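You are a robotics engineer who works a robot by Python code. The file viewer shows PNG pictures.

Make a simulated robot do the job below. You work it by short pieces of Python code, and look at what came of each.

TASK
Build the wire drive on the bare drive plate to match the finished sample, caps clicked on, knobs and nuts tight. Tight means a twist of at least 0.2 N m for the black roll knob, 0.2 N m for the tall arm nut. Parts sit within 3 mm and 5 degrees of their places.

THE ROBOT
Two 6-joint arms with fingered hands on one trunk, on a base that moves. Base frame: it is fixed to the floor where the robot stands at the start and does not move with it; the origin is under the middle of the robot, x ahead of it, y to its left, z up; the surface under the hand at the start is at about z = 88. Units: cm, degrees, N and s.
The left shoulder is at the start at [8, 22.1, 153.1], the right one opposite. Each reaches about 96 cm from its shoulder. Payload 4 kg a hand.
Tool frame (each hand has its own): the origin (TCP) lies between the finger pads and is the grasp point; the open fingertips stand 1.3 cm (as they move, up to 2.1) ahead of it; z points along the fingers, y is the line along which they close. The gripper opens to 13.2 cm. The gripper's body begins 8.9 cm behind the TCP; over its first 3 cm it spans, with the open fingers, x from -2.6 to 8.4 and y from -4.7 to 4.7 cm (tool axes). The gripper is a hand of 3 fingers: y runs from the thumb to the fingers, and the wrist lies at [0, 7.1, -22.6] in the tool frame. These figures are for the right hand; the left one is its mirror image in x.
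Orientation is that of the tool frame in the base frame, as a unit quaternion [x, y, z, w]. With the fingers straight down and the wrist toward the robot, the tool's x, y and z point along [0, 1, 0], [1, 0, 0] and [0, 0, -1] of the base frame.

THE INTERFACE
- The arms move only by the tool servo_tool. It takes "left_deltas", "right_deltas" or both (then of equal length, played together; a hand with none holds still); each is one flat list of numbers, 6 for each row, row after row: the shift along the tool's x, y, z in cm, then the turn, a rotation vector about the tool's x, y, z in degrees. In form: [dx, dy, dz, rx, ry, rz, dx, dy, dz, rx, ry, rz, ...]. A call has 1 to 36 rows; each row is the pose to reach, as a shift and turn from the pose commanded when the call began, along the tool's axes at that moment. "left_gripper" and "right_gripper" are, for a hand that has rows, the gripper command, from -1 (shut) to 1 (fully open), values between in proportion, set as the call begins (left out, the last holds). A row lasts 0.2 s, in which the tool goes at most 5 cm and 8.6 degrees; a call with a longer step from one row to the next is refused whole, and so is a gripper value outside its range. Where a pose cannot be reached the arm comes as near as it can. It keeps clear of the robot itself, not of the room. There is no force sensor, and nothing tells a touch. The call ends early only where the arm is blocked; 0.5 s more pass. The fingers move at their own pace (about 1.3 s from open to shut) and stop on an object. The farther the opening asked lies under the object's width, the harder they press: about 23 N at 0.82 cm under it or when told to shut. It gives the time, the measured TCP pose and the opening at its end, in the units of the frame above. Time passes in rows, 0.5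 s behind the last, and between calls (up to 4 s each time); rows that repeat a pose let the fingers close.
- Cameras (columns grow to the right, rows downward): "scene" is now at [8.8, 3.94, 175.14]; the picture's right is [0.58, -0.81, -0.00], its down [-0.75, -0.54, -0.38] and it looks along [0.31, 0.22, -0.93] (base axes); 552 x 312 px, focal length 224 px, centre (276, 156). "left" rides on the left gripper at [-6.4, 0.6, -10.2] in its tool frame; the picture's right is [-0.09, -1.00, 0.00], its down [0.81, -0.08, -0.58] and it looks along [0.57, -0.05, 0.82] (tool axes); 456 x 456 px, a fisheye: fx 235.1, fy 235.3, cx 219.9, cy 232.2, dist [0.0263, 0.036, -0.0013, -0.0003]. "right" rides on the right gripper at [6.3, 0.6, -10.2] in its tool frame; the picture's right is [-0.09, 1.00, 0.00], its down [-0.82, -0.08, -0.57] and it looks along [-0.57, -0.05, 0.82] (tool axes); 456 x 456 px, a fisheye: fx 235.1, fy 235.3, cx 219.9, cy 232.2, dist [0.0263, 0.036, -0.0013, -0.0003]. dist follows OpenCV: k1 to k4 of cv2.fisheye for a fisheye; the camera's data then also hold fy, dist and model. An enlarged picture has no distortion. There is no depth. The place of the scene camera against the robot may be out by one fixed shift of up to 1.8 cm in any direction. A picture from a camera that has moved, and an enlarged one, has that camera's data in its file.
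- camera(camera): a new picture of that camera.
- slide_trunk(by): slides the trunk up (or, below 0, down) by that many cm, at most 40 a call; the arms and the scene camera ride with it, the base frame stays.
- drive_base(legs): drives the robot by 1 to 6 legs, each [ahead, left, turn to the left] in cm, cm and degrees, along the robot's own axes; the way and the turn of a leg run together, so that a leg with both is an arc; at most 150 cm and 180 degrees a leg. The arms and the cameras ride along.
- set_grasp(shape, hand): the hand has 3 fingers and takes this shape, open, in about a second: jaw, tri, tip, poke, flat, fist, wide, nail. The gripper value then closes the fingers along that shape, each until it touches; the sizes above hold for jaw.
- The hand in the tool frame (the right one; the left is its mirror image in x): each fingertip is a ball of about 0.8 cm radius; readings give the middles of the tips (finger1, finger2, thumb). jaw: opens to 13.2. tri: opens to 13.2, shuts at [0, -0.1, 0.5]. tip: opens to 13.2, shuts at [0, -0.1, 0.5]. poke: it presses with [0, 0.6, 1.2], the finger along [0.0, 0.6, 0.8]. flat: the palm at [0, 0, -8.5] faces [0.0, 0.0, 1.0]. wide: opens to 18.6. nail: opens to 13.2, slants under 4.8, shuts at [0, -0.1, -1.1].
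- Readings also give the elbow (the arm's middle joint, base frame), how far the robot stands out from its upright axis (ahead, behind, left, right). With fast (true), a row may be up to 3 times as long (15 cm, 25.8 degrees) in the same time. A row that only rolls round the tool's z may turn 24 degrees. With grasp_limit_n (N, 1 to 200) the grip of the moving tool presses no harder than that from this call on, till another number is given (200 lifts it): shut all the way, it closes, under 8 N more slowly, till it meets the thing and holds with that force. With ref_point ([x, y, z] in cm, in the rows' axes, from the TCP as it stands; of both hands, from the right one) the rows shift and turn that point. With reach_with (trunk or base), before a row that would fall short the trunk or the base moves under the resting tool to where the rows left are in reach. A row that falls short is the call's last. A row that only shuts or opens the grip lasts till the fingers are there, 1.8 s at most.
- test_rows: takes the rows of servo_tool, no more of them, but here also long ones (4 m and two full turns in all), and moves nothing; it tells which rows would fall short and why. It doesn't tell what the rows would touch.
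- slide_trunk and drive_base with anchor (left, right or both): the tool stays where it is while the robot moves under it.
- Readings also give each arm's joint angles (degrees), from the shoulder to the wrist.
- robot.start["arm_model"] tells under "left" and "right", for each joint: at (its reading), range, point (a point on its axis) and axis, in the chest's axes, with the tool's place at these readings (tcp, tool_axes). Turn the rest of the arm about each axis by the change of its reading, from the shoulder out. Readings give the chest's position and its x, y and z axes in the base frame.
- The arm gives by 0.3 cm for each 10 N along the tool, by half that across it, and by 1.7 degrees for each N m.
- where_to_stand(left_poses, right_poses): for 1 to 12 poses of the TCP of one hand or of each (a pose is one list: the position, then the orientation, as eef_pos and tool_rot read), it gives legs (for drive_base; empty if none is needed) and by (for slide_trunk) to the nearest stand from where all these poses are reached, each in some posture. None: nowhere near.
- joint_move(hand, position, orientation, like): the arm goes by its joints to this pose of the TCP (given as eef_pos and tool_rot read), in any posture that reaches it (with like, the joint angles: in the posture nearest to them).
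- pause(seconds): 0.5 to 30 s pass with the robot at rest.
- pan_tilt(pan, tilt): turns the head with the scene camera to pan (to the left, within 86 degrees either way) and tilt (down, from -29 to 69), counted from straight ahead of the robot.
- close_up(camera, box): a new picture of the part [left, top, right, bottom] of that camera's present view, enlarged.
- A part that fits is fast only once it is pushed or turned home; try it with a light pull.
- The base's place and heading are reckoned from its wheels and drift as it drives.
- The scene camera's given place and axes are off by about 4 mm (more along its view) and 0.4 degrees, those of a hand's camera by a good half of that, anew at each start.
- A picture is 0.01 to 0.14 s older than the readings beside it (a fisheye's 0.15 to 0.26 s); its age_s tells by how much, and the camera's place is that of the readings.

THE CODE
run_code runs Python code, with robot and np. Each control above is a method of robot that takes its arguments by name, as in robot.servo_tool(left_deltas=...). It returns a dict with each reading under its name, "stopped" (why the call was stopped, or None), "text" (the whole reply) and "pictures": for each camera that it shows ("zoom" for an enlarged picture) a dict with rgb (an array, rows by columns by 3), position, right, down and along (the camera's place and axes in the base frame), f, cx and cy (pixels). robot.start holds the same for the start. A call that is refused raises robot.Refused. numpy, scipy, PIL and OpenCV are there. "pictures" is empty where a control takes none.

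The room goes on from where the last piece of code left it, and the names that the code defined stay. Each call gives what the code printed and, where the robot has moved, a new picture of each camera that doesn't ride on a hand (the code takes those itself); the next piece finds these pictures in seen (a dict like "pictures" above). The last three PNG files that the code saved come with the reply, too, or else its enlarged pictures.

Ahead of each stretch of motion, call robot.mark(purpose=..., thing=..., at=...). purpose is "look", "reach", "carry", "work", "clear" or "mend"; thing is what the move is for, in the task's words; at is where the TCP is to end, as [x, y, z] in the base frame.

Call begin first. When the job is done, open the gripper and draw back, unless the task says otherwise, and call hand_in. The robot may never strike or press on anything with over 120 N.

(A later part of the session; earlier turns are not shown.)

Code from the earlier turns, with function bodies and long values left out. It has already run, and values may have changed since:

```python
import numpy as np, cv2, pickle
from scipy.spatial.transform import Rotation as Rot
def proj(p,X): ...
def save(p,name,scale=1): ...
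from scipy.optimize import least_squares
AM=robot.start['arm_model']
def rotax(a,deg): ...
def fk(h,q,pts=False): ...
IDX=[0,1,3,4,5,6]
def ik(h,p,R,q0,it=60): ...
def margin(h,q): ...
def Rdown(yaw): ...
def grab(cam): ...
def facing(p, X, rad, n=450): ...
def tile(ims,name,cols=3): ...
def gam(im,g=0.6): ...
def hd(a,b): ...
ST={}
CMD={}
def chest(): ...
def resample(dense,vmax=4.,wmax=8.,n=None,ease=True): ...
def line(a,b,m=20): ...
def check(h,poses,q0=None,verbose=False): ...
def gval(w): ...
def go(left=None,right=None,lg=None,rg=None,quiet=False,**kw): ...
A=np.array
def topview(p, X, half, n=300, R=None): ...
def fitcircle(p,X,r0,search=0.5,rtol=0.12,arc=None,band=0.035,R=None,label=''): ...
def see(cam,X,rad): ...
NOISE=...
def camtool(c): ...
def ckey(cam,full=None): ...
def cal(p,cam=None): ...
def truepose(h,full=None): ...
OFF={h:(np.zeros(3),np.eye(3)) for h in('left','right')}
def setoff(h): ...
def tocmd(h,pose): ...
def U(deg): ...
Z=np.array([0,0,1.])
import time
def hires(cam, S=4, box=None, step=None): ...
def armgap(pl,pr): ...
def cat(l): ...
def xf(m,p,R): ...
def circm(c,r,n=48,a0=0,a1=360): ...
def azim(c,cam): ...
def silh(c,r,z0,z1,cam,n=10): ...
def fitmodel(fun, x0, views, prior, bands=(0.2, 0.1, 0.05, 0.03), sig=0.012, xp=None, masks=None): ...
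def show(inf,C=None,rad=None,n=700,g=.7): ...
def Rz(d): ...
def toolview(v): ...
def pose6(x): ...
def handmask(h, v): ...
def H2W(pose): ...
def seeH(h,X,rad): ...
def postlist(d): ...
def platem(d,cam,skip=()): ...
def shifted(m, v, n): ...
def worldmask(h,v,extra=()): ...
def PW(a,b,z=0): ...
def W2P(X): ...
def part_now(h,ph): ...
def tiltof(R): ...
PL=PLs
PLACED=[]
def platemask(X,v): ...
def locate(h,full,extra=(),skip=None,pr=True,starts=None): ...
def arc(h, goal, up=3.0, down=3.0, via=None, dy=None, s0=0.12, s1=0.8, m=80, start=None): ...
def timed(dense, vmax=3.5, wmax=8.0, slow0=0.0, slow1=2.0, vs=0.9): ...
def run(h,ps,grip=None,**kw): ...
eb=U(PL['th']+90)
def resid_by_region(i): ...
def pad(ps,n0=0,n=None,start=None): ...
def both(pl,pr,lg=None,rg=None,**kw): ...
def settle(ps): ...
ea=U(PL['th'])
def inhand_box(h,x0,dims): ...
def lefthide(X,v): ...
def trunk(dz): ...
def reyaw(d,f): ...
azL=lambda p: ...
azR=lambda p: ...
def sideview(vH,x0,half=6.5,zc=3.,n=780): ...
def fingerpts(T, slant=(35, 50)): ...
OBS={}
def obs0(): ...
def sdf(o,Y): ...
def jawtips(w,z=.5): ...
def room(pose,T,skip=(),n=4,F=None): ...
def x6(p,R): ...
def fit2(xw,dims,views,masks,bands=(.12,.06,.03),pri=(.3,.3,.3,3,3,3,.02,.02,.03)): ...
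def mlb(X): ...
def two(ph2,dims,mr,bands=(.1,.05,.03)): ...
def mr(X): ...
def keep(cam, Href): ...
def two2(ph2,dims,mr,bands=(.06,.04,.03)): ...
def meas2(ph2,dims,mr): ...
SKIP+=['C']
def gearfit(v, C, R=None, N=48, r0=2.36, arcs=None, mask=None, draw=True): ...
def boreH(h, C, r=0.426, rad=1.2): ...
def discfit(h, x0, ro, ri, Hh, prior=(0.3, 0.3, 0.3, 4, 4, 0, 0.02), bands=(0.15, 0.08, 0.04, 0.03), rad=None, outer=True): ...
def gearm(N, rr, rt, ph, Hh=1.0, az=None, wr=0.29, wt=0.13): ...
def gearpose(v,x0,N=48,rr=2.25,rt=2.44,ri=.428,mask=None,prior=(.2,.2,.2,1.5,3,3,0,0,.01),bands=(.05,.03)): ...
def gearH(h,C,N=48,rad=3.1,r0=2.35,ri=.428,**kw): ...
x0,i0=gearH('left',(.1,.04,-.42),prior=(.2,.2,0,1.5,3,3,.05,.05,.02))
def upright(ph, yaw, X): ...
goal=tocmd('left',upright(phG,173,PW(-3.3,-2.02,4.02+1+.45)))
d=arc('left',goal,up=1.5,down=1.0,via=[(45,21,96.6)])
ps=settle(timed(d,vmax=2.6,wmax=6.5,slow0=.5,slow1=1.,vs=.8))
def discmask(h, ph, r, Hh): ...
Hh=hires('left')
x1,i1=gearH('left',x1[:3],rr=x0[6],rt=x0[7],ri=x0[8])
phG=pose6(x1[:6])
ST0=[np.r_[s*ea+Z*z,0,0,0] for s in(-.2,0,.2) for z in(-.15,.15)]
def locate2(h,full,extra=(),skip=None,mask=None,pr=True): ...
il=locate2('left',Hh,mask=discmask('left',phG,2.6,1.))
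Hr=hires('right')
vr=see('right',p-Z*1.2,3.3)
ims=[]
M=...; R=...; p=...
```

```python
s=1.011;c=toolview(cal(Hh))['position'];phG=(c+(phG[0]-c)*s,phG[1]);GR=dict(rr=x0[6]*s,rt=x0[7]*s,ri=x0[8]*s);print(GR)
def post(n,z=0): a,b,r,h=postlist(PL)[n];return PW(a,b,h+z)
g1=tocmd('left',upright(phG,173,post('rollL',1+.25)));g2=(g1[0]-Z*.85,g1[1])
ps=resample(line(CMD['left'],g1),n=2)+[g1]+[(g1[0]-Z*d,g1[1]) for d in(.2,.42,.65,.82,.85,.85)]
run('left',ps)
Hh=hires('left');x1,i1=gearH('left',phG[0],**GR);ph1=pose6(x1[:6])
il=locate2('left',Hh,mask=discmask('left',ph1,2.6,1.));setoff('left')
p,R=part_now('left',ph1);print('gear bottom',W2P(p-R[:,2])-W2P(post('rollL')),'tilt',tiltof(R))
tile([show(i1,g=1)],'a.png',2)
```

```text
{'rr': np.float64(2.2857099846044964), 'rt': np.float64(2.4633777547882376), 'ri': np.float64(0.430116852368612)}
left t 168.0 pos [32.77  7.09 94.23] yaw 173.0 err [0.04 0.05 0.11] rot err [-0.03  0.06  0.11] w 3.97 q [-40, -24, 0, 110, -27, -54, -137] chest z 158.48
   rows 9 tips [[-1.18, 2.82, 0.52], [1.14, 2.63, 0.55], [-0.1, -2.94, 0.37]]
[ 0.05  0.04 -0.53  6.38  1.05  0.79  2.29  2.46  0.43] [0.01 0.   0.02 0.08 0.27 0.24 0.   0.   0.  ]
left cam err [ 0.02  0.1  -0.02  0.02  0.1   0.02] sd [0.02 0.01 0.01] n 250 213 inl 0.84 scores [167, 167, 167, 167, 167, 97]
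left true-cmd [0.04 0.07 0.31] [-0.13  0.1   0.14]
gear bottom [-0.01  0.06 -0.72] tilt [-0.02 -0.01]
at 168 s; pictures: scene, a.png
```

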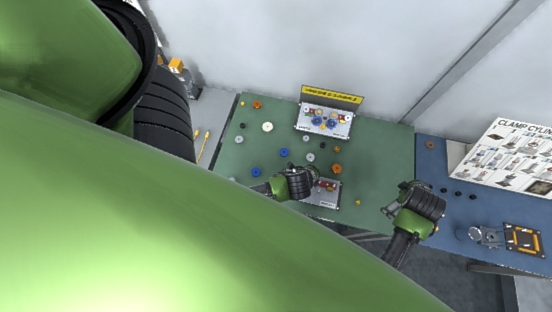

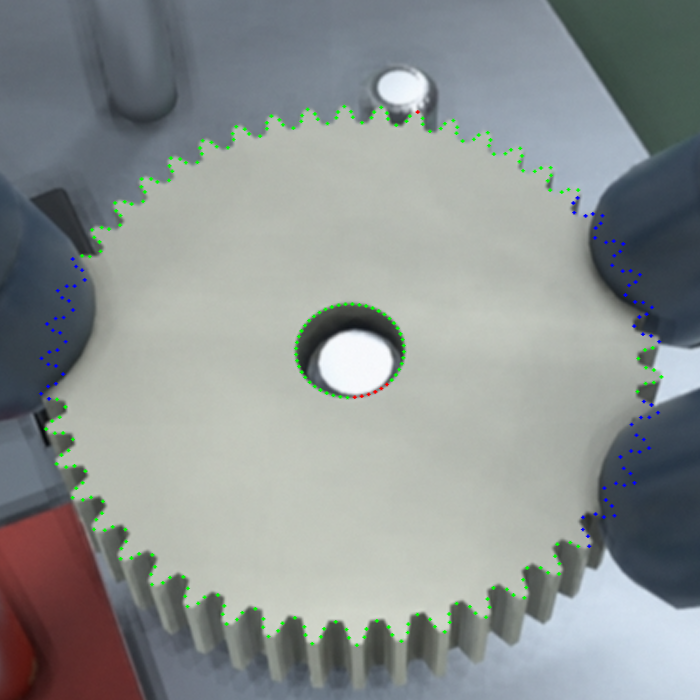

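```python
p,R=CMD['left'];p=p-eb*.04
run('left',[(p-Z*d,R) for d in(.3,.8,1.3,1.75,2.05,2.15)])
robot.mark(purpose='clear',thing='white gear',at=list(CMD['left'][0]+Z*4))
p,R=CMD['left'];go(left=[(p,R),(p,R),(p+Z*.1,R),(p+Z*.3,R),(p+Z*.3,R)],lg=gval(4.9));print(ST['left_fingertips'])
Hh=hires('left');PLACED.append(((-5.9,-4.6,-.05),(-.7,.55,1.05)))
il=locate2('left',Hh);setoff('left')
C=post('rollL')*[1,1,0]+Z*90.6;v=see('left',C,3.2);hm=worldmask('left',v)
phs=gearfit(v,C,r0=2.37,mask=hm)[0]
xg,sd,ig=gearpose(v,np.r_[C,phs,0,0],mask=hm,bands=(.08,.05,.03),**GR);print(W2P(xg[:3]),xg[3:6])
tile([show(ig,g=1),show(il)],'a.png',2)
```

```text
left t 169.7 pos [32.75  6.96 92.18] yaw 173.0 err [ 0.05 -0.06  0.21] rot err [-0.03  0.06  0.11] w 3.97 q [-40, -23, 0, 106, -29, -51, -135] chest z 158.48
   rows 6 tips [[-1.18, 2.82, 0.52], [1.14, 2.63, 0.55], [-0.1, -2.94, 0.37]]
left t 171.6 pos [32.67  7.01 92.42] yaw 173.0 err [-0.03 -0.01  0.15] rot err [-0.03  0.06  0.11] w 4.84 q [-40, -23, 0, 106, -28, -51, -135] chest z 158.48
[[-1.24, 3.2, 0.49], [1.21, 3.15, 0.47], [-0.02, -3.36, 0.39]]
left cam err [ 0.03  0.01 -0.03 -0.06 -0.01 -0.05] sd [0.01 0.01 0.01] n 286 259 inl 0.84 scores [202, 202, 202, 202, 202, 202]
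left true-cmd [0.08 0.03 0.14] [-0.13  0.02  0.08]
[-3.29 -1.98  1.02] [ 4.6  -0.16  0.01]
at 172 s; pictures: scene, a.png
```

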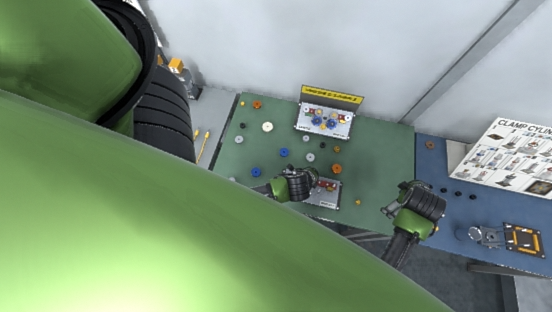

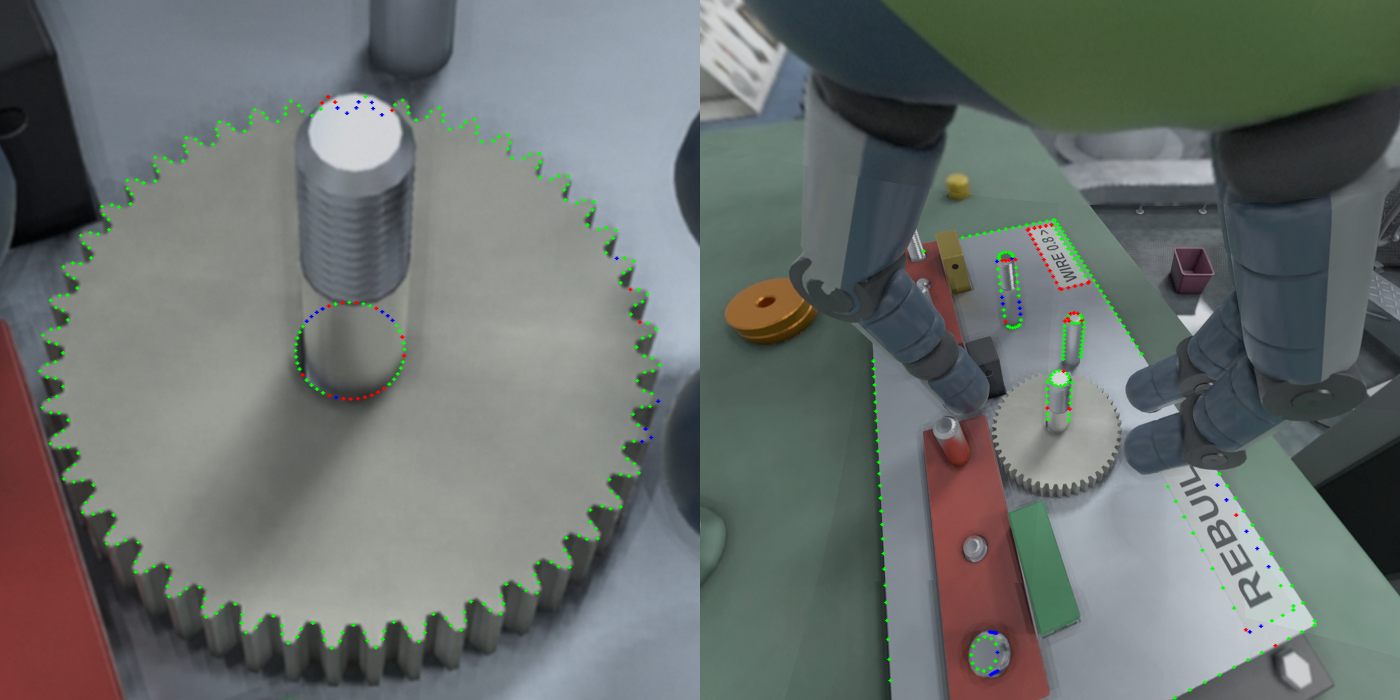

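```python
xgL=xg.copy();OBS['gearL']=('c',-3.3,-2.02,2.45,0,1.02)
GB=A([48.18,36.3,0]);PI=A([57.02,4.2,0])
OFF['left']=(A([0,-.03,.1]),np.eye(3));OFF['right']=(A([-.1,0,.05]),np.eye(3))
gl=tocmd('left',(GB+Z*91.2,Rdown(250)));gr=tocmd('right',(PI+Z*92.2,Rdown(172)))
pl=settle(timed(arc('left',gl,up=4.2,down=3.),slow0=.5,slow1=1.))
pr=settle(timed(arc('right',gr,up=0,down=4.),slow1=1.))
print(len(pl),len(pr),min(room(q,ST['left_fingertips'])[0] for q in pl[1:]))
robot.mark(purpose='reach',thing='brass pinion and second white gear',at=list(PI+Z*90.2))
# the left fingers open further only once they are above the posts
n0=next(i for i,q in enumerate(pl) if q[0][2]>95.6);print(n0)
pr=pad(pr,n=len(pl))
both(pl[:n0+1],pr[:n0+1],rg=gval(3.4)) if False else None
both(pl,pr,rg=gval(3.4))
grab('left');setoff('left');Hr=hires('right');setoff('right')
v=see('right',PI+Z*89.2,2.4)
tile([gam(facing(v,PI+Z*89.2,2.3,800),.8),cv2.resize(gam(Hr,.8),(800,800),interpolation=cv2.INTER_AREA)],'a.png',2)
```

```text
17 15 (1.37, 'apinL')
2
rows 17 gap 12.0 margins 33 8
left t 176.1 pos [48.03 36.12 91.13] yaw 250.1 err [-0.15 -0.21  0.03] rot err [-0.21  0.15  0.08] w 4.89 q [11, 1, 0, 83, -37, -66, -111] chest z 158.53
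right t 176.1 pos [56.92  4.13 92.24] yaw 172.0 err [-0.2  -0.07  0.09] rot err [-0.09 -0.08 -0.03] w 3.41 q [-33, 20, 0, 59, -33, -52, -125] chest z 158.53
left true-cmd [ 0.06 -0.14  0.12] [-0.18  0.11 -0.04]
right true-cmd [-0.28  0.06  0.19] [ 0.01 -0.12 -0.14]
at 176 s; pictures: scene, a.png
```

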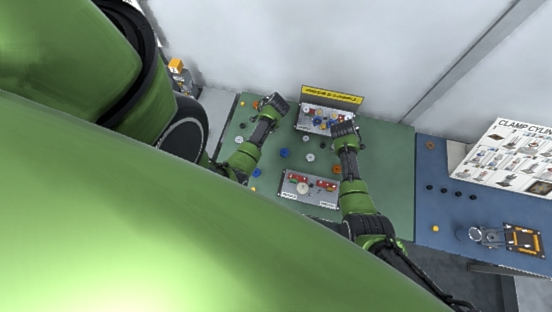

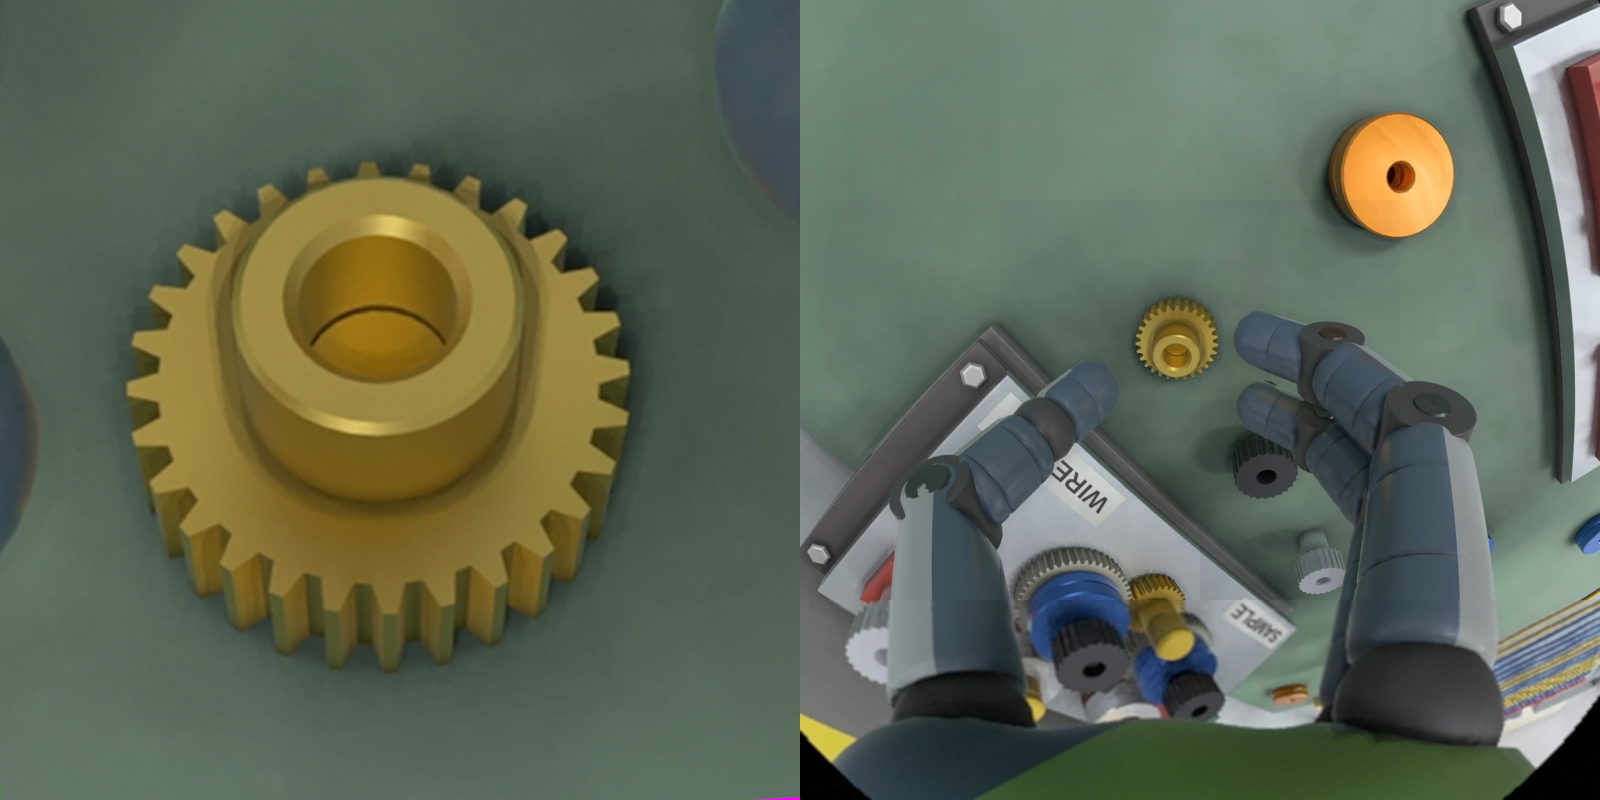

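```python
C=PI+Z*88.9
th_=gearfit(v,C+A([0,0,0]),N=28,r0=1.36);print(th_)
def pinm(x,cam):
    # x: teeth-top centre(3), phase, tilts(2), rr, rt, hub r, hub h, flat r, mouth r
    p,R=pose6(x[:6]);c=R.T@(cam-p);az=azim(np.zeros(3),c)
    g=gearm(28,x[6],x[7],0)
    return xf(cat([g,circm((0,0,x[9]),x[10],36),circm((0,0,x[9]),x[11],24),circm((0,0,0),x[8],12,az-70,az+70),circm((0,0,x[9]-.07),x[8],12,az-70,az+70)]),p,R)
def pinmask(x,cam,hm):
    p,R=pose6(x[:6]);c=R.T@(cam-p)
    def f(X):
        Y=(X-p)@R;ok=hm(X)
        for z in(.3,.6,1.):
            t=(z-c[2])/(Y[:,2]-c[2]);Q=c+(Y-c)*t[:,None];ok&=~((np.hypot(Q[:,0],Q[:,1])<.88)&(Y[:,2]<.2)&(np.hypot(Y[:,0],Y[:,1])>1.1))
        return ok
    return f
f=fitcircle(v,PI+Z*89.9,.52,.4,.08);print(f['C'],f['r'],f['q'])
C=f['C']-Z;ph_=gearfit(v,C,N=28,r0=1.36);print(ph_)
xp0=np.r_[C,ph_[0],0,0,1.27,1.46,.8,1.,.73,.52]
xp,sd,inf=fitmodel(lambda x,k:pinm(x,v['position']),xp0,[v],[.2,.2,0,2,0,0,.05,.05,.05,.1,.04,.04],bands=(.08,.05,.03),masks=[pinmask(xp0,v['position'],worldmask('right',v))]);print(np.round(xp,3),sd)
p,R=H2W(truepose('right'));print('in H',(xp[:3]-p)@R)
tile([show(inf[0],g=.9)],'a.png')
```

```text
(np.float64(10.37152590302378), 30, array([ 0.18,  0.48,  0.57,  2.46,  1.79,  0.58,  0.75,  1.54, -4.  , -6.06, -4.72, -1.49]), array([16.2,  6.4,  1.4,  1. ,  1.7,  0.7, 11.7,  1. ,  6.5,  7.3,  3.5,  1.6]))
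[56.99  4.51 89.9 ] 0.5279362721009888 0.9833333333333333
(np.float64(10.966928777294527), 28, array([-0.2 , -0.11,  0.14,  0.47,  0.29,  0.16,  0.33,  0.39,  0.14, -0.3 , -0.46, -0.28]), array([22.1, 21.4,  6.9,  5.5, 13.5, 17.7, 17.4, 11.8, 10.1, 11.2, 14.1, 19.5]))
[56.99  4.51 88.9  11.06  0.    0.    1.31  1.49  0.81  1.01  0.76  0.53] [0.   0.   0.   0.13 0.   0.   0.01 0.   0.01 0.01 0.01 0.01]
in H [ 0.27 -0.1  -3.44]
at 176 s; pictures: a.png
```

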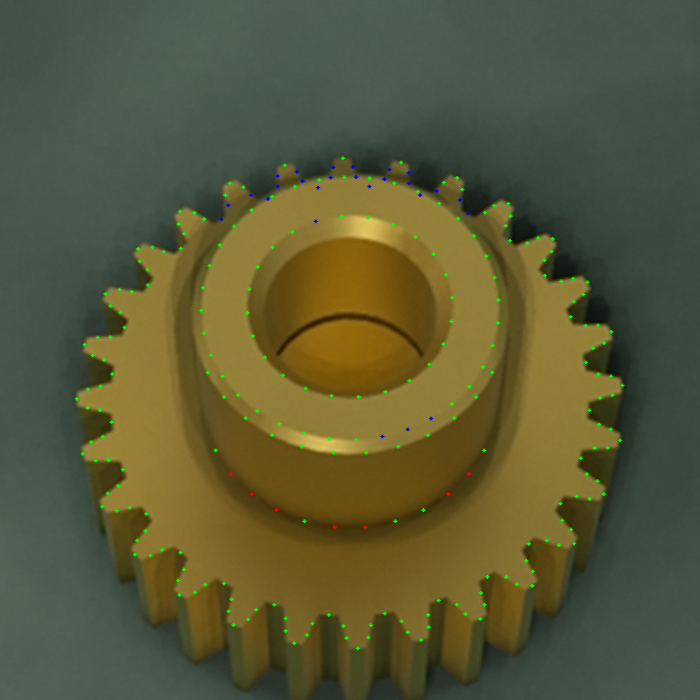

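```python
pT,RT=H2W(truepose('right'));Cp=pT+RT@A([.19,-.1,-3.35])
g=tocmd('right',(Cp+Z*.52-U(172)*.12,Rdown(172)))
ps=settle(timed(line(CMD['right'],g),vs=.6,slow1=3));run('right',ps)
PD=[1.30,1.475,.8,1.,.75,.525]
def pinH(h,x0,prior=(.2,.2,.2,2,3,3),bands=(.08,.05,.03),fresh=True):
    v=seeH(h,A(x0[:3])+Z*.2,2.3);hm=handmask(h,v);x0=np.r_[x0[:6]]
    if fresh:
        f=fitcircle(v,x0[:3]+Z,.525,.35,.06);x0[:3]=f['C']-Z;x0[3]=gearfit(v,x0[:3],N=28,r0=1.38,mask=hm)[0]
    xx=np.r_[x0,PD];x,sd,inf=fitmodel(lambda x,k:pinm(x,v['position']),xx,[v],np.r_[prior,[0]*6],bands=bands,masks=[pinmask(xx,v['position'],hm)])
    print('pinion in H',x[:6],sd[:6]);return x[:6],inf[0]
grab('right');xp,ip=pinH('right',[0,.1,-.52,0,0,0],prior=(.2,.2,.2,2,.3,.3))
tile([show(ip,g=.9,rad=2.6)],'a.png')
```

```text
right t 177.7 pos [57.14  4.28 89.56] yaw 172.0 err [-0.23 -0.08  0.24] rot err [-0.08 -0.19 -0.16] w 3.41 q [-33, 23, 0, 50, -36, -47, -120] chest z 158.52
   rows 7 tips [[1.16, 2.48, 0.54], [-1.18, 2.5, 0.5], [-0.06, -2.58, 0.38]]
pinion in H [ 0.05  0.14 -0.61  6.37  0.06 -0.05] [0.02 0.   0.03 0.17 0.21 0.21]
at 178 s; pictures: scene, a.png
```

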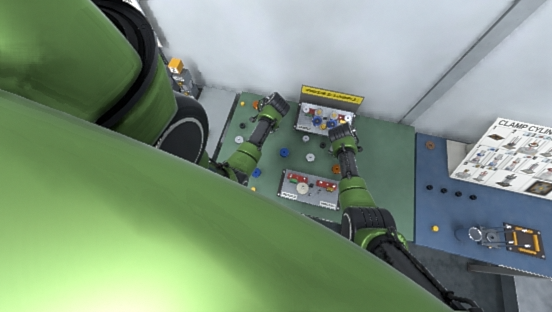

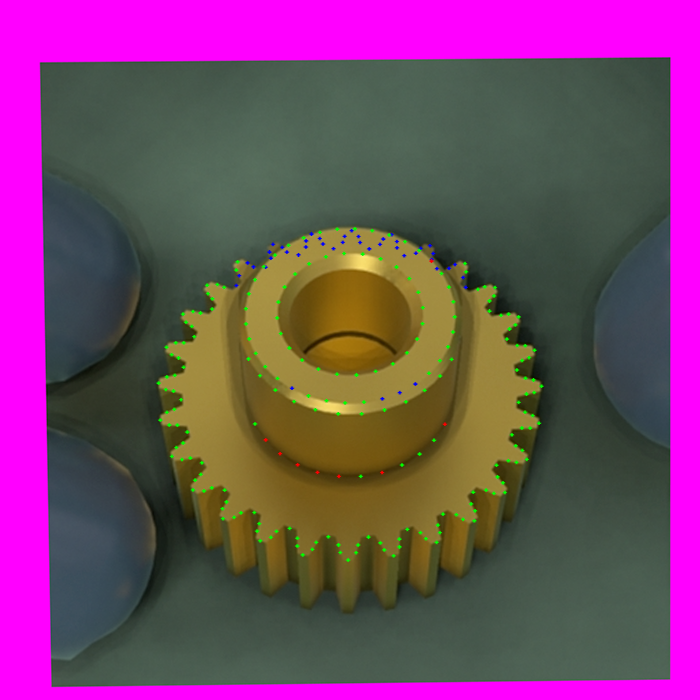

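```python
g=CMD['right'];go(right=[g,g,g,g],rg=-1,grasp_limit_n=7);print(ST['right_fingertips'])
grab('right');xp,ip0=pinH('right',xp)
robot.mark(purpose='carry',thing='brass pinion',at=list(post('pinion',-1.2)))
p,R=CMD['right'];run('right',[(p+Z*z,R) for z in(.3,.8,1.5,2.1,2.4,2.4)])
grab('right');xp,ip=pinH('right',xp)
tile([show(ip0,g=.9,rad=2.2),show(ip,g=.9,rad=2.2)],'a.png')
```

```text
right t 179.1 pos [57.15  4.31 89.44] yaw 172.0 err [-0.22 -0.05  0.12] rot err [-0.08 -0.19 -0.16] w 1.99 q [-33, 23, 0, 50, -36, -47, -120] chest z 158.52
[[1.23, 1.84, 0.57], [-1.29, 1.76, 0.48], [0.04, -1.81, 0.38]]
pinion in H [ 0.08  0.17 -0.46  9.62 -0.02 -0.07] [0.02 0.01 0.03 0.32 0.45 0.41]
right t 180.5 pos [57.1   4.37 91.79] yaw 172.0 err [-0.27  0.01  0.07] rot err [-0.08 -0.19 -0.16] w 1.99 q [-33, 21, 0, 57, -33, -51, -124] chest z 158.52
   rows 6 tips [[1.24, 1.64, 0.52], [-1.29, 1.76, 0.48], [0.04, -1.81, 0.38]]
pinion in H [ 0.08  0.16 -0.45  9.9   0.36  1.11] [0.02 0.01 0.03 0.35 0.48 0.42]
at 181 s; pictures: scene, a.png
```

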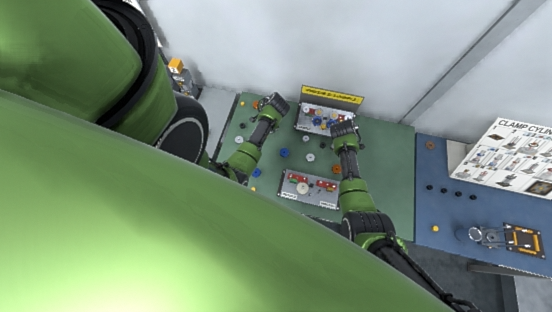

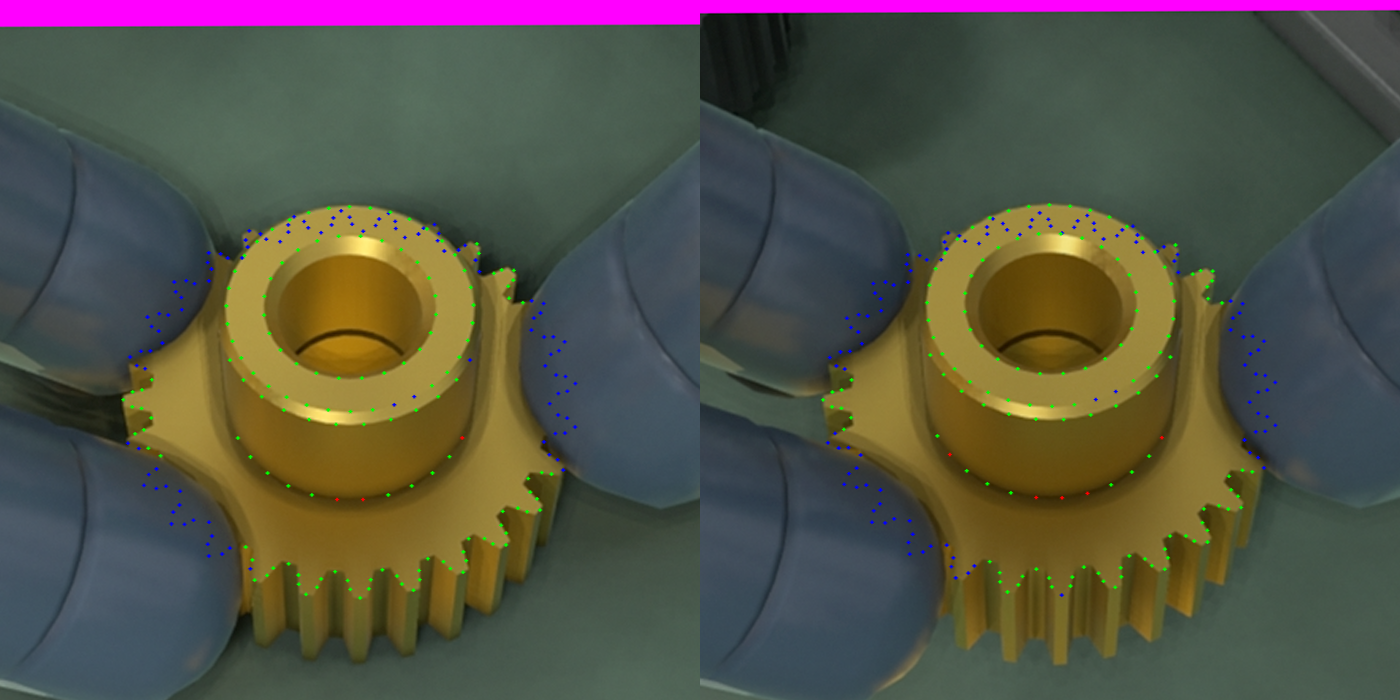

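```python
phP=pose6(xp)
def meshphase(Cg,phg,Ng,Cp,Np):
    # tooth heading of the second wheel that fits the gaps of the first
    a=hd(Cg,Cp);d=((phg-a)/(360/Ng)+.5)%1-.5
    return (a+180-d*360/Np+180/Np)%(360/Np)
need=meshphase(xgL[:3],xgL[3],48,post('pinion'),28);print(need)
yws=[need+90-xp[3]+k*360/28 for k in range(6,10)]
for yw in yws: print(round(yw,1),[room(upright(phP,yw,post('pinion')*[1,1,0]+Z*(90.6+zb)),T_,n=2) for zb,T_ in((1.,ST['right_fingertips']),(.3,ST['right_fingertips']),(.3,jawtips(2.9)))])
```

```text
0.6490619921625971
157.9 [[(-0.49, 'rollR'), (-0.02, 'gearL')], [(-0.51, 'gearL'), (-0.51, 'rollR')], [(-0.51, 'rollR'), (-0.36, 'gearL')]]
170.8 [[(0.22, 'rollR'), (0.31, 'gearL')], [(-0.18, 'gearL'), (0.09, 'plate')], [(0.11, 'plate'), (0.13, 'gearL')]]
183.6 [[(0.34, 'black'), (0.59, 'gearL')], [(-0.01, 'black'), (0.09, 'plate')], [(-0.3, 'black'), (0.11, 'plate')]]
196.5 [[(0.2, 'black'), (0.77, 'gearL')], [(-0.22, 'black'), (0.09, 'plate')], [(-0.59, 'black'), (0.11, 'plate')]]
at 181 s; pictures: none, as the robot has not moved
```

```python
ywP=yws[1];OFF['right']=(A([-.15,0,.12]),np.eye(3))
goal=tocmd('right',upright(phP,ywP,post('pinion',1+.5)))
d=arc('right',goal,up=1.5,down=1.6,via=[(50,3.8,96.2)])
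ps=settle(timed(d,vmax=2.8,wmax=6.5,slow0=.5,slow1=1.,vs=.8));print(len(ps),check('right',ps)[0],min(armgap(CMD['left'],q)[0] for q in ps),min(room(q,ST['right_fingertips'])[0] for q in ps))
run('right',ps)
def fixon(h,ph,r,Hh_):
    H_=hires(h);i=locate2(h,H_,mask=discmask(h,ph,r,Hh_));setoff(h);return H_,i
Hr=hires('right');xp,ip=pinH('right',xp);phP=pose6(xp)
mk=discmask('right',(phP[0]+Z,phP[1]),1.6,2.)
ir=locate2('right',Hr,mask=mk);setoff('right')
p,R=part_now('right',phP);print('bottom',W2P(p-R[:,2])-W2P(post('pinion')),'tilt',tiltof(R),'phase err',(hd(p,p+R[:,0])-need+6.43)%12.857-6.43)
tile([show(ir,g=.8,n=800),show(ip,g=.9,rad=2.2)],'a.png',2)
```

```text
16 39.59600977559417 10.1 (0.9, 'rollR')
right t 183.8 pos [32.21  3.29 94.39] yaw 170.9 err [-0.25  0.03  0.1 ] rot err [-0.11 -0.03  0.17] w 0.0 q [-57, -11, 0, 100, -38, -74, -108] chest z 158.44
   rows 16 tips [[1.22, 0.34, 0.5], [-1.22, 0.49, 0.34], [0.02, -0.52, 0.32]]
pinion in H [-0.12  0.42 -0.42 10.6   0.4   0.61] [0.11 0.05 0.15 2.   2.86 2.37]
right cam err [ 0.07 -0.11  0.09 -0.3  -0.13 -0.02] sd [0.01 0.01 0.01] n 242 236 inl 0.92 scores [212, 212, 192, 192, 98, 98]
right true-cmd [-0.21 -0.05  0.2 ] [-0.35 -0.17  0.06]
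bottom [ 0.07 -0.4   0.6 ] tilt [ 0.15 -0.21] phase err 0.7601883924356869
at 184 s; pictures: scene, a.png
```

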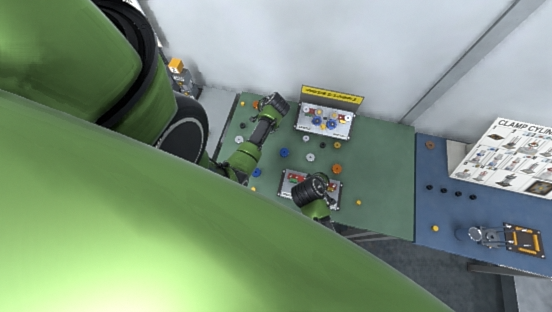

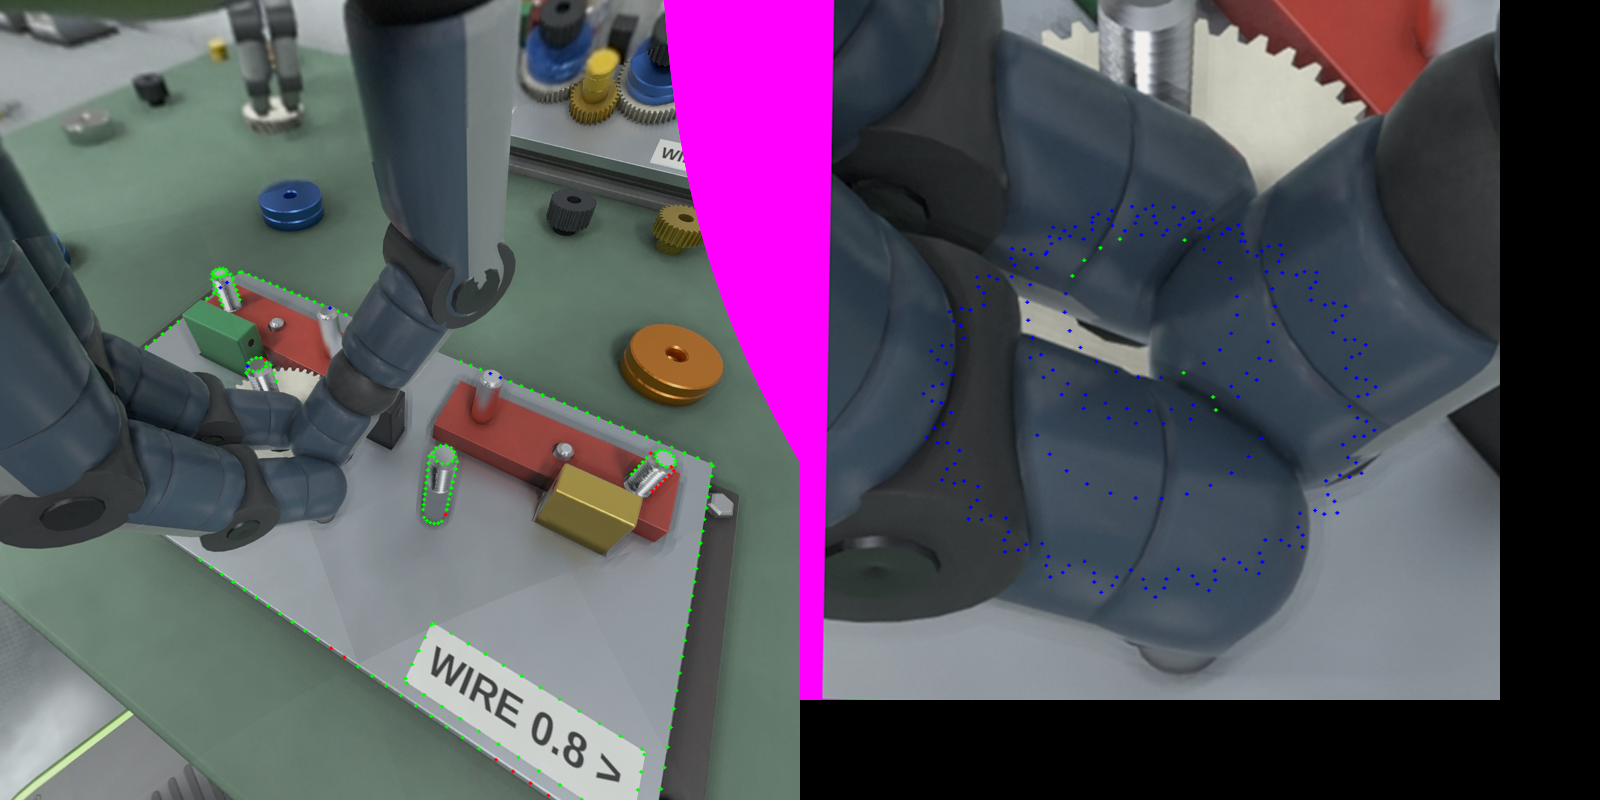

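```python
grab('scene');vs=see('scene',A([55,6,89]),8);vr=see('right',A([55,7,89]),6)
tile([gam(facing(vs,A([55,6,89]),8,700),.8),gam(facing(vr,A([55,7,89]),6,700),.8)],'a.png',2)
for v_ in(vs,vr):
    im,topx,tow=topview(v_,A([56,6,89.9]),6,600);save(gam(im,.8),'b.png' if v_ is vs else 'c.png')
```

```text
at 184 s; pictures: a.png, b.png, c.png
```

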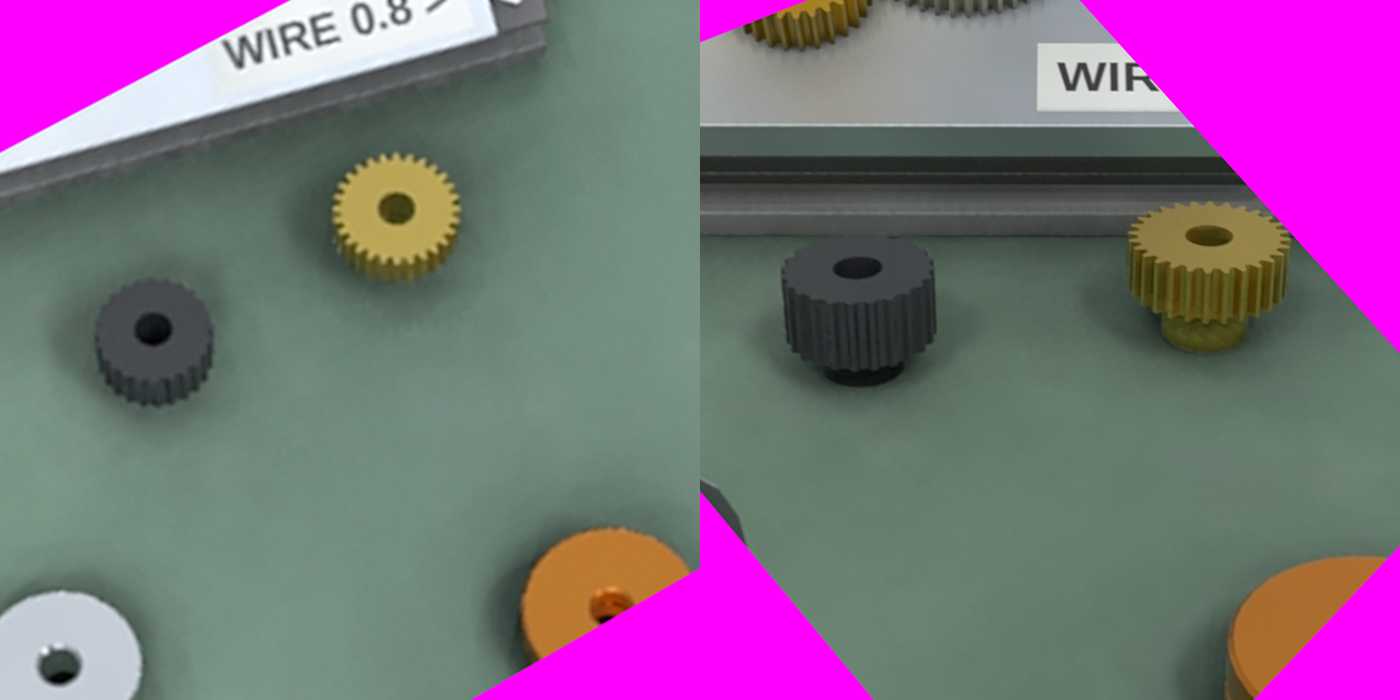

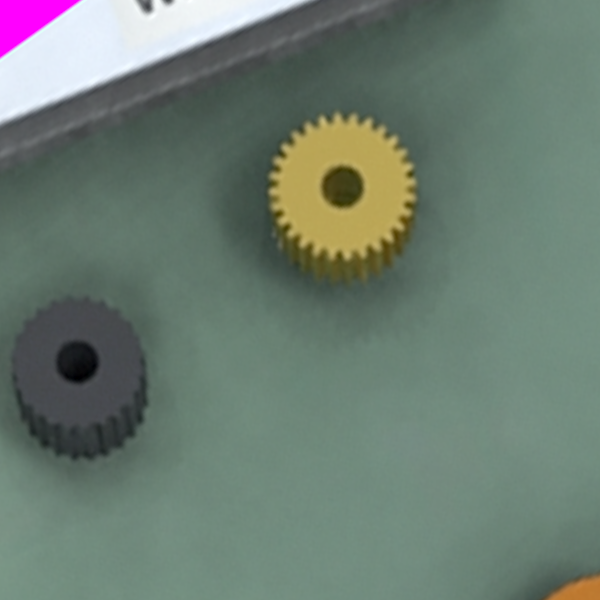

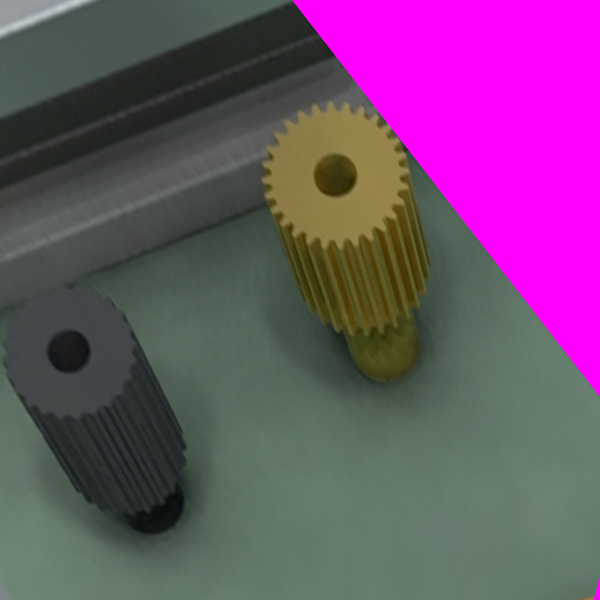

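```python
for h in AM: print(h,np.round(AM[h]['range']).tolist())
qR0=np.array([-33,23,0,50,-36,-47,-120.]);qL0=np.array([-40,-8,0,96,-35,-85,-100.])
ch=chest();res=[]
def frame(n,roll):
    n=n/np.linalg.norm(n);x=np.cross([0,0,1.],n);x/=np.linalg.norm(x);y=np.cross(n,x);R=np.stack([x,y,n],1);return R@rotax([0,0,1],roll)
Fl=np.diag([1.,-1,-1])
t0=time.time()
rng=np.random.default_rng(0)
def cost(v,ret=False):
    P=v[:3];n=U(v[3])*np.cos(np.radians(v[4]))+Z*np.sin(np.radians(v[4]));R=frame(n,v[5])
    qr,okr=ik('right',P-ch,R,qR0,40);
    if not okr: return 1e4
    ql,okl=ik('left',P+n*2.4-ch,R@Fl,qL0,40)
    if not okl: return 1e4
    qr=(qr+180)%360-180;ql=(ql+180)%360-180
    m=min(margin('right',qr),margin('left',ql));s=min(abs(qr[5]),abs(ql[5]))
    c=np.abs(qr-qR0).max()+np.abs(ql-qL0).max()+.15*(np.abs(qr-qR0).sum()+np.abs(ql-qL0).sum())+20*max(0,10-m)+8*max(0,20-s)
    if ret: return qr,ql,m,R
    return c
while time.time()-t0<40:
    v=np.r_[rng.uniform(30,70),rng.uniform(-15,20),rng.uniform(103,135),rng.uniform(30,150),rng.uniform(-30,50),rng.uniform(0,360)]
    c=cost(v)
    if c<1e4: res.append((c,v))
res.sort(key=lambda r:r[0]);print(len(res))
for c,v in res[:12]:
    qr,ql,m,R=cost(v,True);print(round(c),np.round(v),qr.round(),ql.round(),round(m))
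```

```text
left [[-107.0, 107.0], [-66.0, 124.0], [0.0, 0.0], [2.0, 147.0], [-164.0, 164.0], [-115.0, 115.0], [-172.0, 172.0]]
right [[-107.0, 107.0], [-66.0, 124.0], [0.0, 0.0], [2.0, 147.0], [-164.0, 164.0], [-115.0, 115.0], [-172.0, 172.0]]
505
319 [ 42.   1. 112.  52. -14. 136.] [  -5.  -20.    0.  102.  -73.   78. -145.] [   3.   15.    0.   61.   72.  -99. -150.] 16
322 [ 37.   4. 109.  74.  14. 176.] [ -14.   -6.    0.   58.  -33.  107. -138.] [   5.   -5.    0.  103.   36. -107. -105.] 8
329 [ 38.   1. 126.  57.  -2. 121.] [  -2.  -24.    0.  122.  -72.   87. -146.] [   5.    2.    0.  107.   74.  -99. -135.] 16
342 [ 50.  18. 131. 144. -15. 300.] [ -23.   40.    0.   71.   58.  -93. -143.] [ 29. -11.   0. 108. 123. -99.  29.] 16
343 [ 40. -13. 109. 106.  -5. 308.] [  22.   -3.    0.   91.   63.  -92. -155.] [ -17.   -1.    0.   67.  115. -102.    7.] 13
343 [ 53. -11. 111. 125.   0. 334.] [   9.   33.    0.   44.   50. -102. -147.] [-18.   1.   0.  69. 135. -77.  22.] 13
345 [ 34.   5. 109. 127.   9. 356.] [ -12.    5.    0.   78.   55. -104. -113.] [ 21. -34.   0.  98. 123. -93.  57.] 11
345 [ 33.   7. 129.  74.   6. 109.] [ -13.  -19.    0.  121.  -71.   96. -155.] [  22.  -13.    0.  132.   75.  -97. -141.] 15
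345 [ 60.   4. 125. 115. -14. 334.] [  -6.   35.    0.   72.   43.  -99. -114.] [   5.   14.    0.   65.  137. -101.   46.] 14
347 [ 63.   1. 133. 108. -13. 318.] [  -2.   36.    0.   82.   47.  -96. -115.] [   3.   23.    0.   69.  131. -103.   46.] 12
348 [ 52.   9. 119. 132.  17. 331.] [ -11.   40.    0.   34.   69.  -96. -138.] [  15.  -11.    0.  107.  -72.   81. -116.] 19
349 [ 35.  -0. 119. 124.   2. 303.] [  -0.   -5.    0.  104.   71.  -92. -144.] [  7. -30.   0. 113. 108. -99.  23.] 16
at 184 s; pictures: none, as the robot has not moved
```

```python
from scipy.optimize import minimize
def solve2(phi,q0r=qR0,q0l=qL0,seed=0):
    # both arms' joints as unknowns; the tools must face each other at the given roll
    rg=np.random.default_rng(seed);Rrel=rotax([0,0,1],phi)@np.diag([-1.,1,-1])
    r=np.array(AM['left']['range'])[IDX];lo=np.r_[r[:,0],r[:,0]]+8;hi=np.r_[r[:,1],r[:,1]]-8
    y0=np.r_[q0r[IDX],q0l[IDX]]
    def f(y,w=.02):
        qr=np.zeros(7);ql=np.zeros(7);qr[IDX]=y[:6];ql[IDX]=y[6:]
        pr,Rr=fk('right',qr);pl,Rl=fk('left',ql)
        return np.r_[pr+Rr[:,2]*2.4-pl,Rot.from_matrix((Rr@Rrel).T@Rl).as_rotvec()*30,max(0,106-(pr+ch)[2]),max(0,32-(pr+ch)[0]),(y-y0)*w]
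    y=np.clip(y0+rg.normal(0,45,12),lo+1,hi-1)
    y=least_squares(f,y,bounds=(lo,hi),max_nfev=40).x;s=least_squares(f,y,bounds=(lo,hi),args=(.002,),max_nfev=20);y=s.x
    qr=np.zeros(7);ql=np.zeros(7);qr[IDX]=y[:6];ql[IDX]=y[6:]
    return np.linalg.norm(y-y0),np.abs(f(y)[:8]).max(),qr,ql
t0=time.time();out={}
for phi in(52,-52,180,0):
    L=[solve2(phi,seed=s) for s in range(10)];L=[l for l in L if l[1]<.1];L.sort(key=lambda l:l[0]);out[phi]=L;last=-9
    for c,e,qr,ql in L:
        if c-last<1: continue
        last=c;pr,Rr=fk('right',qr);print(phi,round(c),qr.round(),ql.round(),'P',(pr+ch).round(),'n',Rr[:,2].round(2),'y',Rr[:,1].round(2))
print(time.time()-t0)
```

```text
52 132 [ -50.   47.    0.   13.  -27. -107. -154.] [ -80.    4.    0.   59.  -99.  -94. -155.] P [ 35.   2. 106.] n [-0.63 -0.76 -0.16] y [-0.6   0.35  0.72]
52 141 [-29. -10.   0.  80.   7.  17. -64.] [   7.   19.    0.   76.   32. -107. -125.] P [ 49.   8. 109.] n [0.45 0.84 0.31] y [-0.85  0.29  0.44]
52 147 [  -9.    7.    0.   76.   54.  -67. -125.] [ 14.   4.   0.  76.  54. -98. -86.] P [ 49.   6. 106.] n [-0.2   0.98 -0.07] y [-0.56 -0.05  0.83]
52 150 [  -3.   21.    0.   56.   56.  -85. -142.] [  5. -10.   0.  92.  55. -78. -66.] P [ 49.   2. 106.] n [-0.5   0.87 -0.02] y [-0.47 -0.25  0.85]
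52 154 [-27. -18.   0.  66.  -5.  59. -54.] [  -7.  -14.    0.  118.   22.  -92. -114.] P [ 34.   1. 106.] n [0.26 0.8  0.54] y [-0.96  0.17  0.21]
-52 133 [   6.   35.    0.   26.   45. -107. -125.] [-23. -16.   0. 108.   6. -42. -66.] P [ 49.  -7. 108.] n [-0.45  0.86  0.22] y [ 0.25 -0.12  0.96]
-52 139 [   8.   20.    0.   45.   58. -104. -108.] [-12.  -9.   0. 103.  28. -60. -97.] P [ 47.  -6. 106.] n [-0.15  0.94  0.3 ] y [ 0.32 -0.24  0.92]
-52 142 [ -63.   10.    0.   31. -116. -100. -156.] [ -53.   33.    0.   57.  -24. -107. -164.] P [ 37.  -8. 106.] n [ 0.43 -0.69  0.58] y [-0.86 -0.5   0.04]
-52 145 [ -59.   16.    0.   30. -116. -106. -147.] [ -57.   38.    0.   46.  -40. -107. -164.] P [ 39.  -7. 109.] n [ 0.3  -0.84  0.46] y [-0.88 -0.43 -0.21]
-52 185 [-40. -22.   0.  82.  14.  38. -15.] [ -14.    7.    0.  111.   34. -101. -164.] P [ 38.  -0. 113.] n [0.57 0.38 0.73] y [-0.64 -0.35  0.68]
-52 201 [-18.   9.   0.  38. -47. 101. -15.] [-55. -46.   0. 139. -66. -37. -91.] P [ 32.   2. 113.] n [-0.5   0.44  0.74] y [-0.72 -0.69 -0.08]
-52 251 [  66.   79.    0.  139.  -61.  107. -164.] [ -33.   73.    0.  107.   56. -107.  -79.] P [ 32. -23. 180.] n [0.62 0.78 0.11] y [-0.33  0.12  0.94]
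180 148 [ -26.   44.    0.   10.   20. -107. -157.] [ -90.  -16.    0.   78. -120. -107.  -64.] P [ 34.   1. 106.] n [-0.99 -0.01  0.1 ] y [0.1  0.05 0.99]
180 171 [ -13.   -6.    0.   68.  -36.   74. -127.] [   6.   27.    0.   42.   42. -107. -117.] P [ 47.   5. 106.] n [ 0.42  0.9  -0.08] y [-0.21  0.01 -0.98]
180 205 [-44.  46.   0.  18. -90.  82. -66.] [ -99.  -58.    0.   74. -134.  -82. -142.] P [ 32.  32. 109.] n [-0.83  0.3  -0.47] y [-0.06 -0.89 -0.46]
180 242 [  11.   25.    0.  116. -156. -107.    4.] [ -83.   91.    0.   42.  -80. -107. -141.] P [ 34. -36. 165.] n [-0.49 -0.24  0.84] y [0.86 0.05 0.51]
0 133 [ -64.   30.    0.   13.  -77. -107. -164.] [ -65.   29.    0.   52.  -52. -107. -160.] P [ 36.  -5. 106.] n [ 0.1  -0.91  0.39] y [-0.93  0.06  0.37]
0 142 [  -4.   11.    0.   64.   60.  -78. -109.] [   8.    4.    0.   85.   43.  -86. -100.] P [ 51.   4. 106.] n [-0.07  0.99  0.13] y [-0.14 -0.14  0.98]
0 163 [-36. -23.   0.  71.   5.  47. -32.] [ -14.  -10.    0.  116.   23.  -90. -135.] P [ 33.  -1. 106.] n [0.44 0.64 0.63] y [-0.78 -0.07  0.62]
0 179 [-18.  -4.   0.  48. -28.  86. -25.] [ -31.  -34.    0.  139.  -10.  -55. -113.] P [ 32.   1. 110.] n [-0.15  0.61  0.78] y [-0.95 -0.3   0.06]
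0 186 [ -10.  -14.    0.  113.   33.  -83. -140.] [-31. -28.   0.  76.  -4.  41. -32.] P [ 32.  -1. 106.] n [-0.44  0.73 -0.52] y [-0.78 -0.02  0.63]
19.38989806175232
at 184 s; pictures: none, as the robot has not moved
```

```python
grab('left');setoff('left')
pT,RT=H2W(truepose('left'));xgb,ib=gearH('left',(GB+Z*88.9-pT)@RT,prior=(.3,.3,.3,1.5,.2,.2,0,0,0),**GR)
Cb=pT+RT@xgb[:3];print('gearB',Cb)
PI=A([58.35,5.2,0]);OFF['right']=(A([-.25,0,.15]),np.eye(3))
gr=tocmd('right',(PI+Z*92.4,Rdown(165)))
pr=settle(timed(arc('right',gr,up=2.2,down=2.5,via=[(50,4,96.6)]),slow1=1.))
gl=tocmd('left',(Cb+Z*.5-U(250)*.05,Rdown(250)@rotax([1,0,0],1.0)))
print('thumb end lower by',(gl[1]@A([0,-3,0]))[2])
tile([show(ib,g=1)],'a.png')
```

```text
left true-cmd [ 0.07 -0.19  0.14] [-0.16  0.11 -0.05]
[ 0.03 -0.18 -2.22  4.46 -0.03  0.05  2.29  2.46  0.43] [0.01 0.   0.02 0.07 0.15 0.15 0.   0.   0.  ]
gearB [48.28 36.31 89.02]
thumb end lower by 0.06225590402656813
at 184 s; pictures: a.png
```

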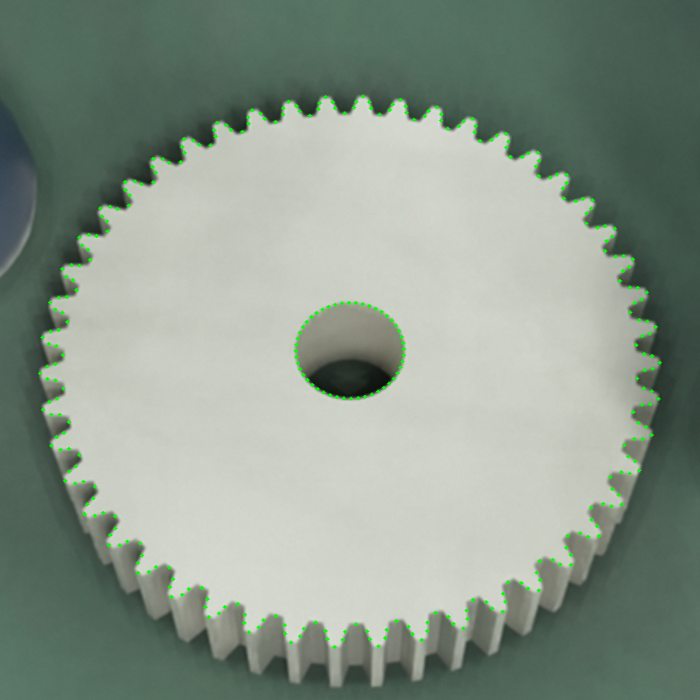

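```python
gl=tocmd('left',(Cb+Z*.45-U(250)*.05,Rdown(250)@rotax([1,0,0],-1.0)))
pl=pad(settle(timed(line(CMD['left'],gl),vs=.5,slow1=3)),n0=5,start=CMD['left'])
robot.mark(purpose='mend',thing='brass pinion (fell over); left hand reaches for the second white gear',at=list(PI+Z*90))
both(pl,pr,lg=gval(5.4),rg=gval(3.6));print(ST['left_fingertips'])
grab('left');xgb,ib=gearH('left',(0,.05,-.5),prior=(.3,.3,.3,1.5,2,2,0,0,0),**GR)
Hr=hires('right');setoff('right')
tile([show(ib,g=1,rad=3.3),cv2.resize(gam(Hr,.8),(700,700),interpolation=cv2.INTER_AREA)],'a.png')
```

```text
rows 14 gap 10.1 margins 49 39
left t 187.1 pos [48.2  36.51 89.58] yaw 250.0 err [-0.03 -0.03  0.25] rot err [ 0.05  0.24 -0.09] w 5.4 q [12, 2, 0, 79, -37, -64, -110] chest z 158.52
right t 187.1 pos [58.35  5.18 92.26] yaw 165.0 err [-0.25 -0.02  0.01] rot err [ 0.07 -0.09  0.05] w 3.48 q [-34, 25, 0, 52, -37, -54, -115] chest z 158.52
[[-1.17, 3.57, 0.49], [1.1, 3.45, 0.48], [0.02, -3.6, 0.38]]
[-0.06  0.08 -0.56  4.5  -0.72  0.15  2.29  2.46  0.43] [0.01 0.   0.02 0.08 0.19 0.19 0.   0.   0.  ]
right true-cmd [-0.19  0.15  0.12] [ 0.14 -0.12 -0.  ]
at 187 s; pictures: scene, a.png
```

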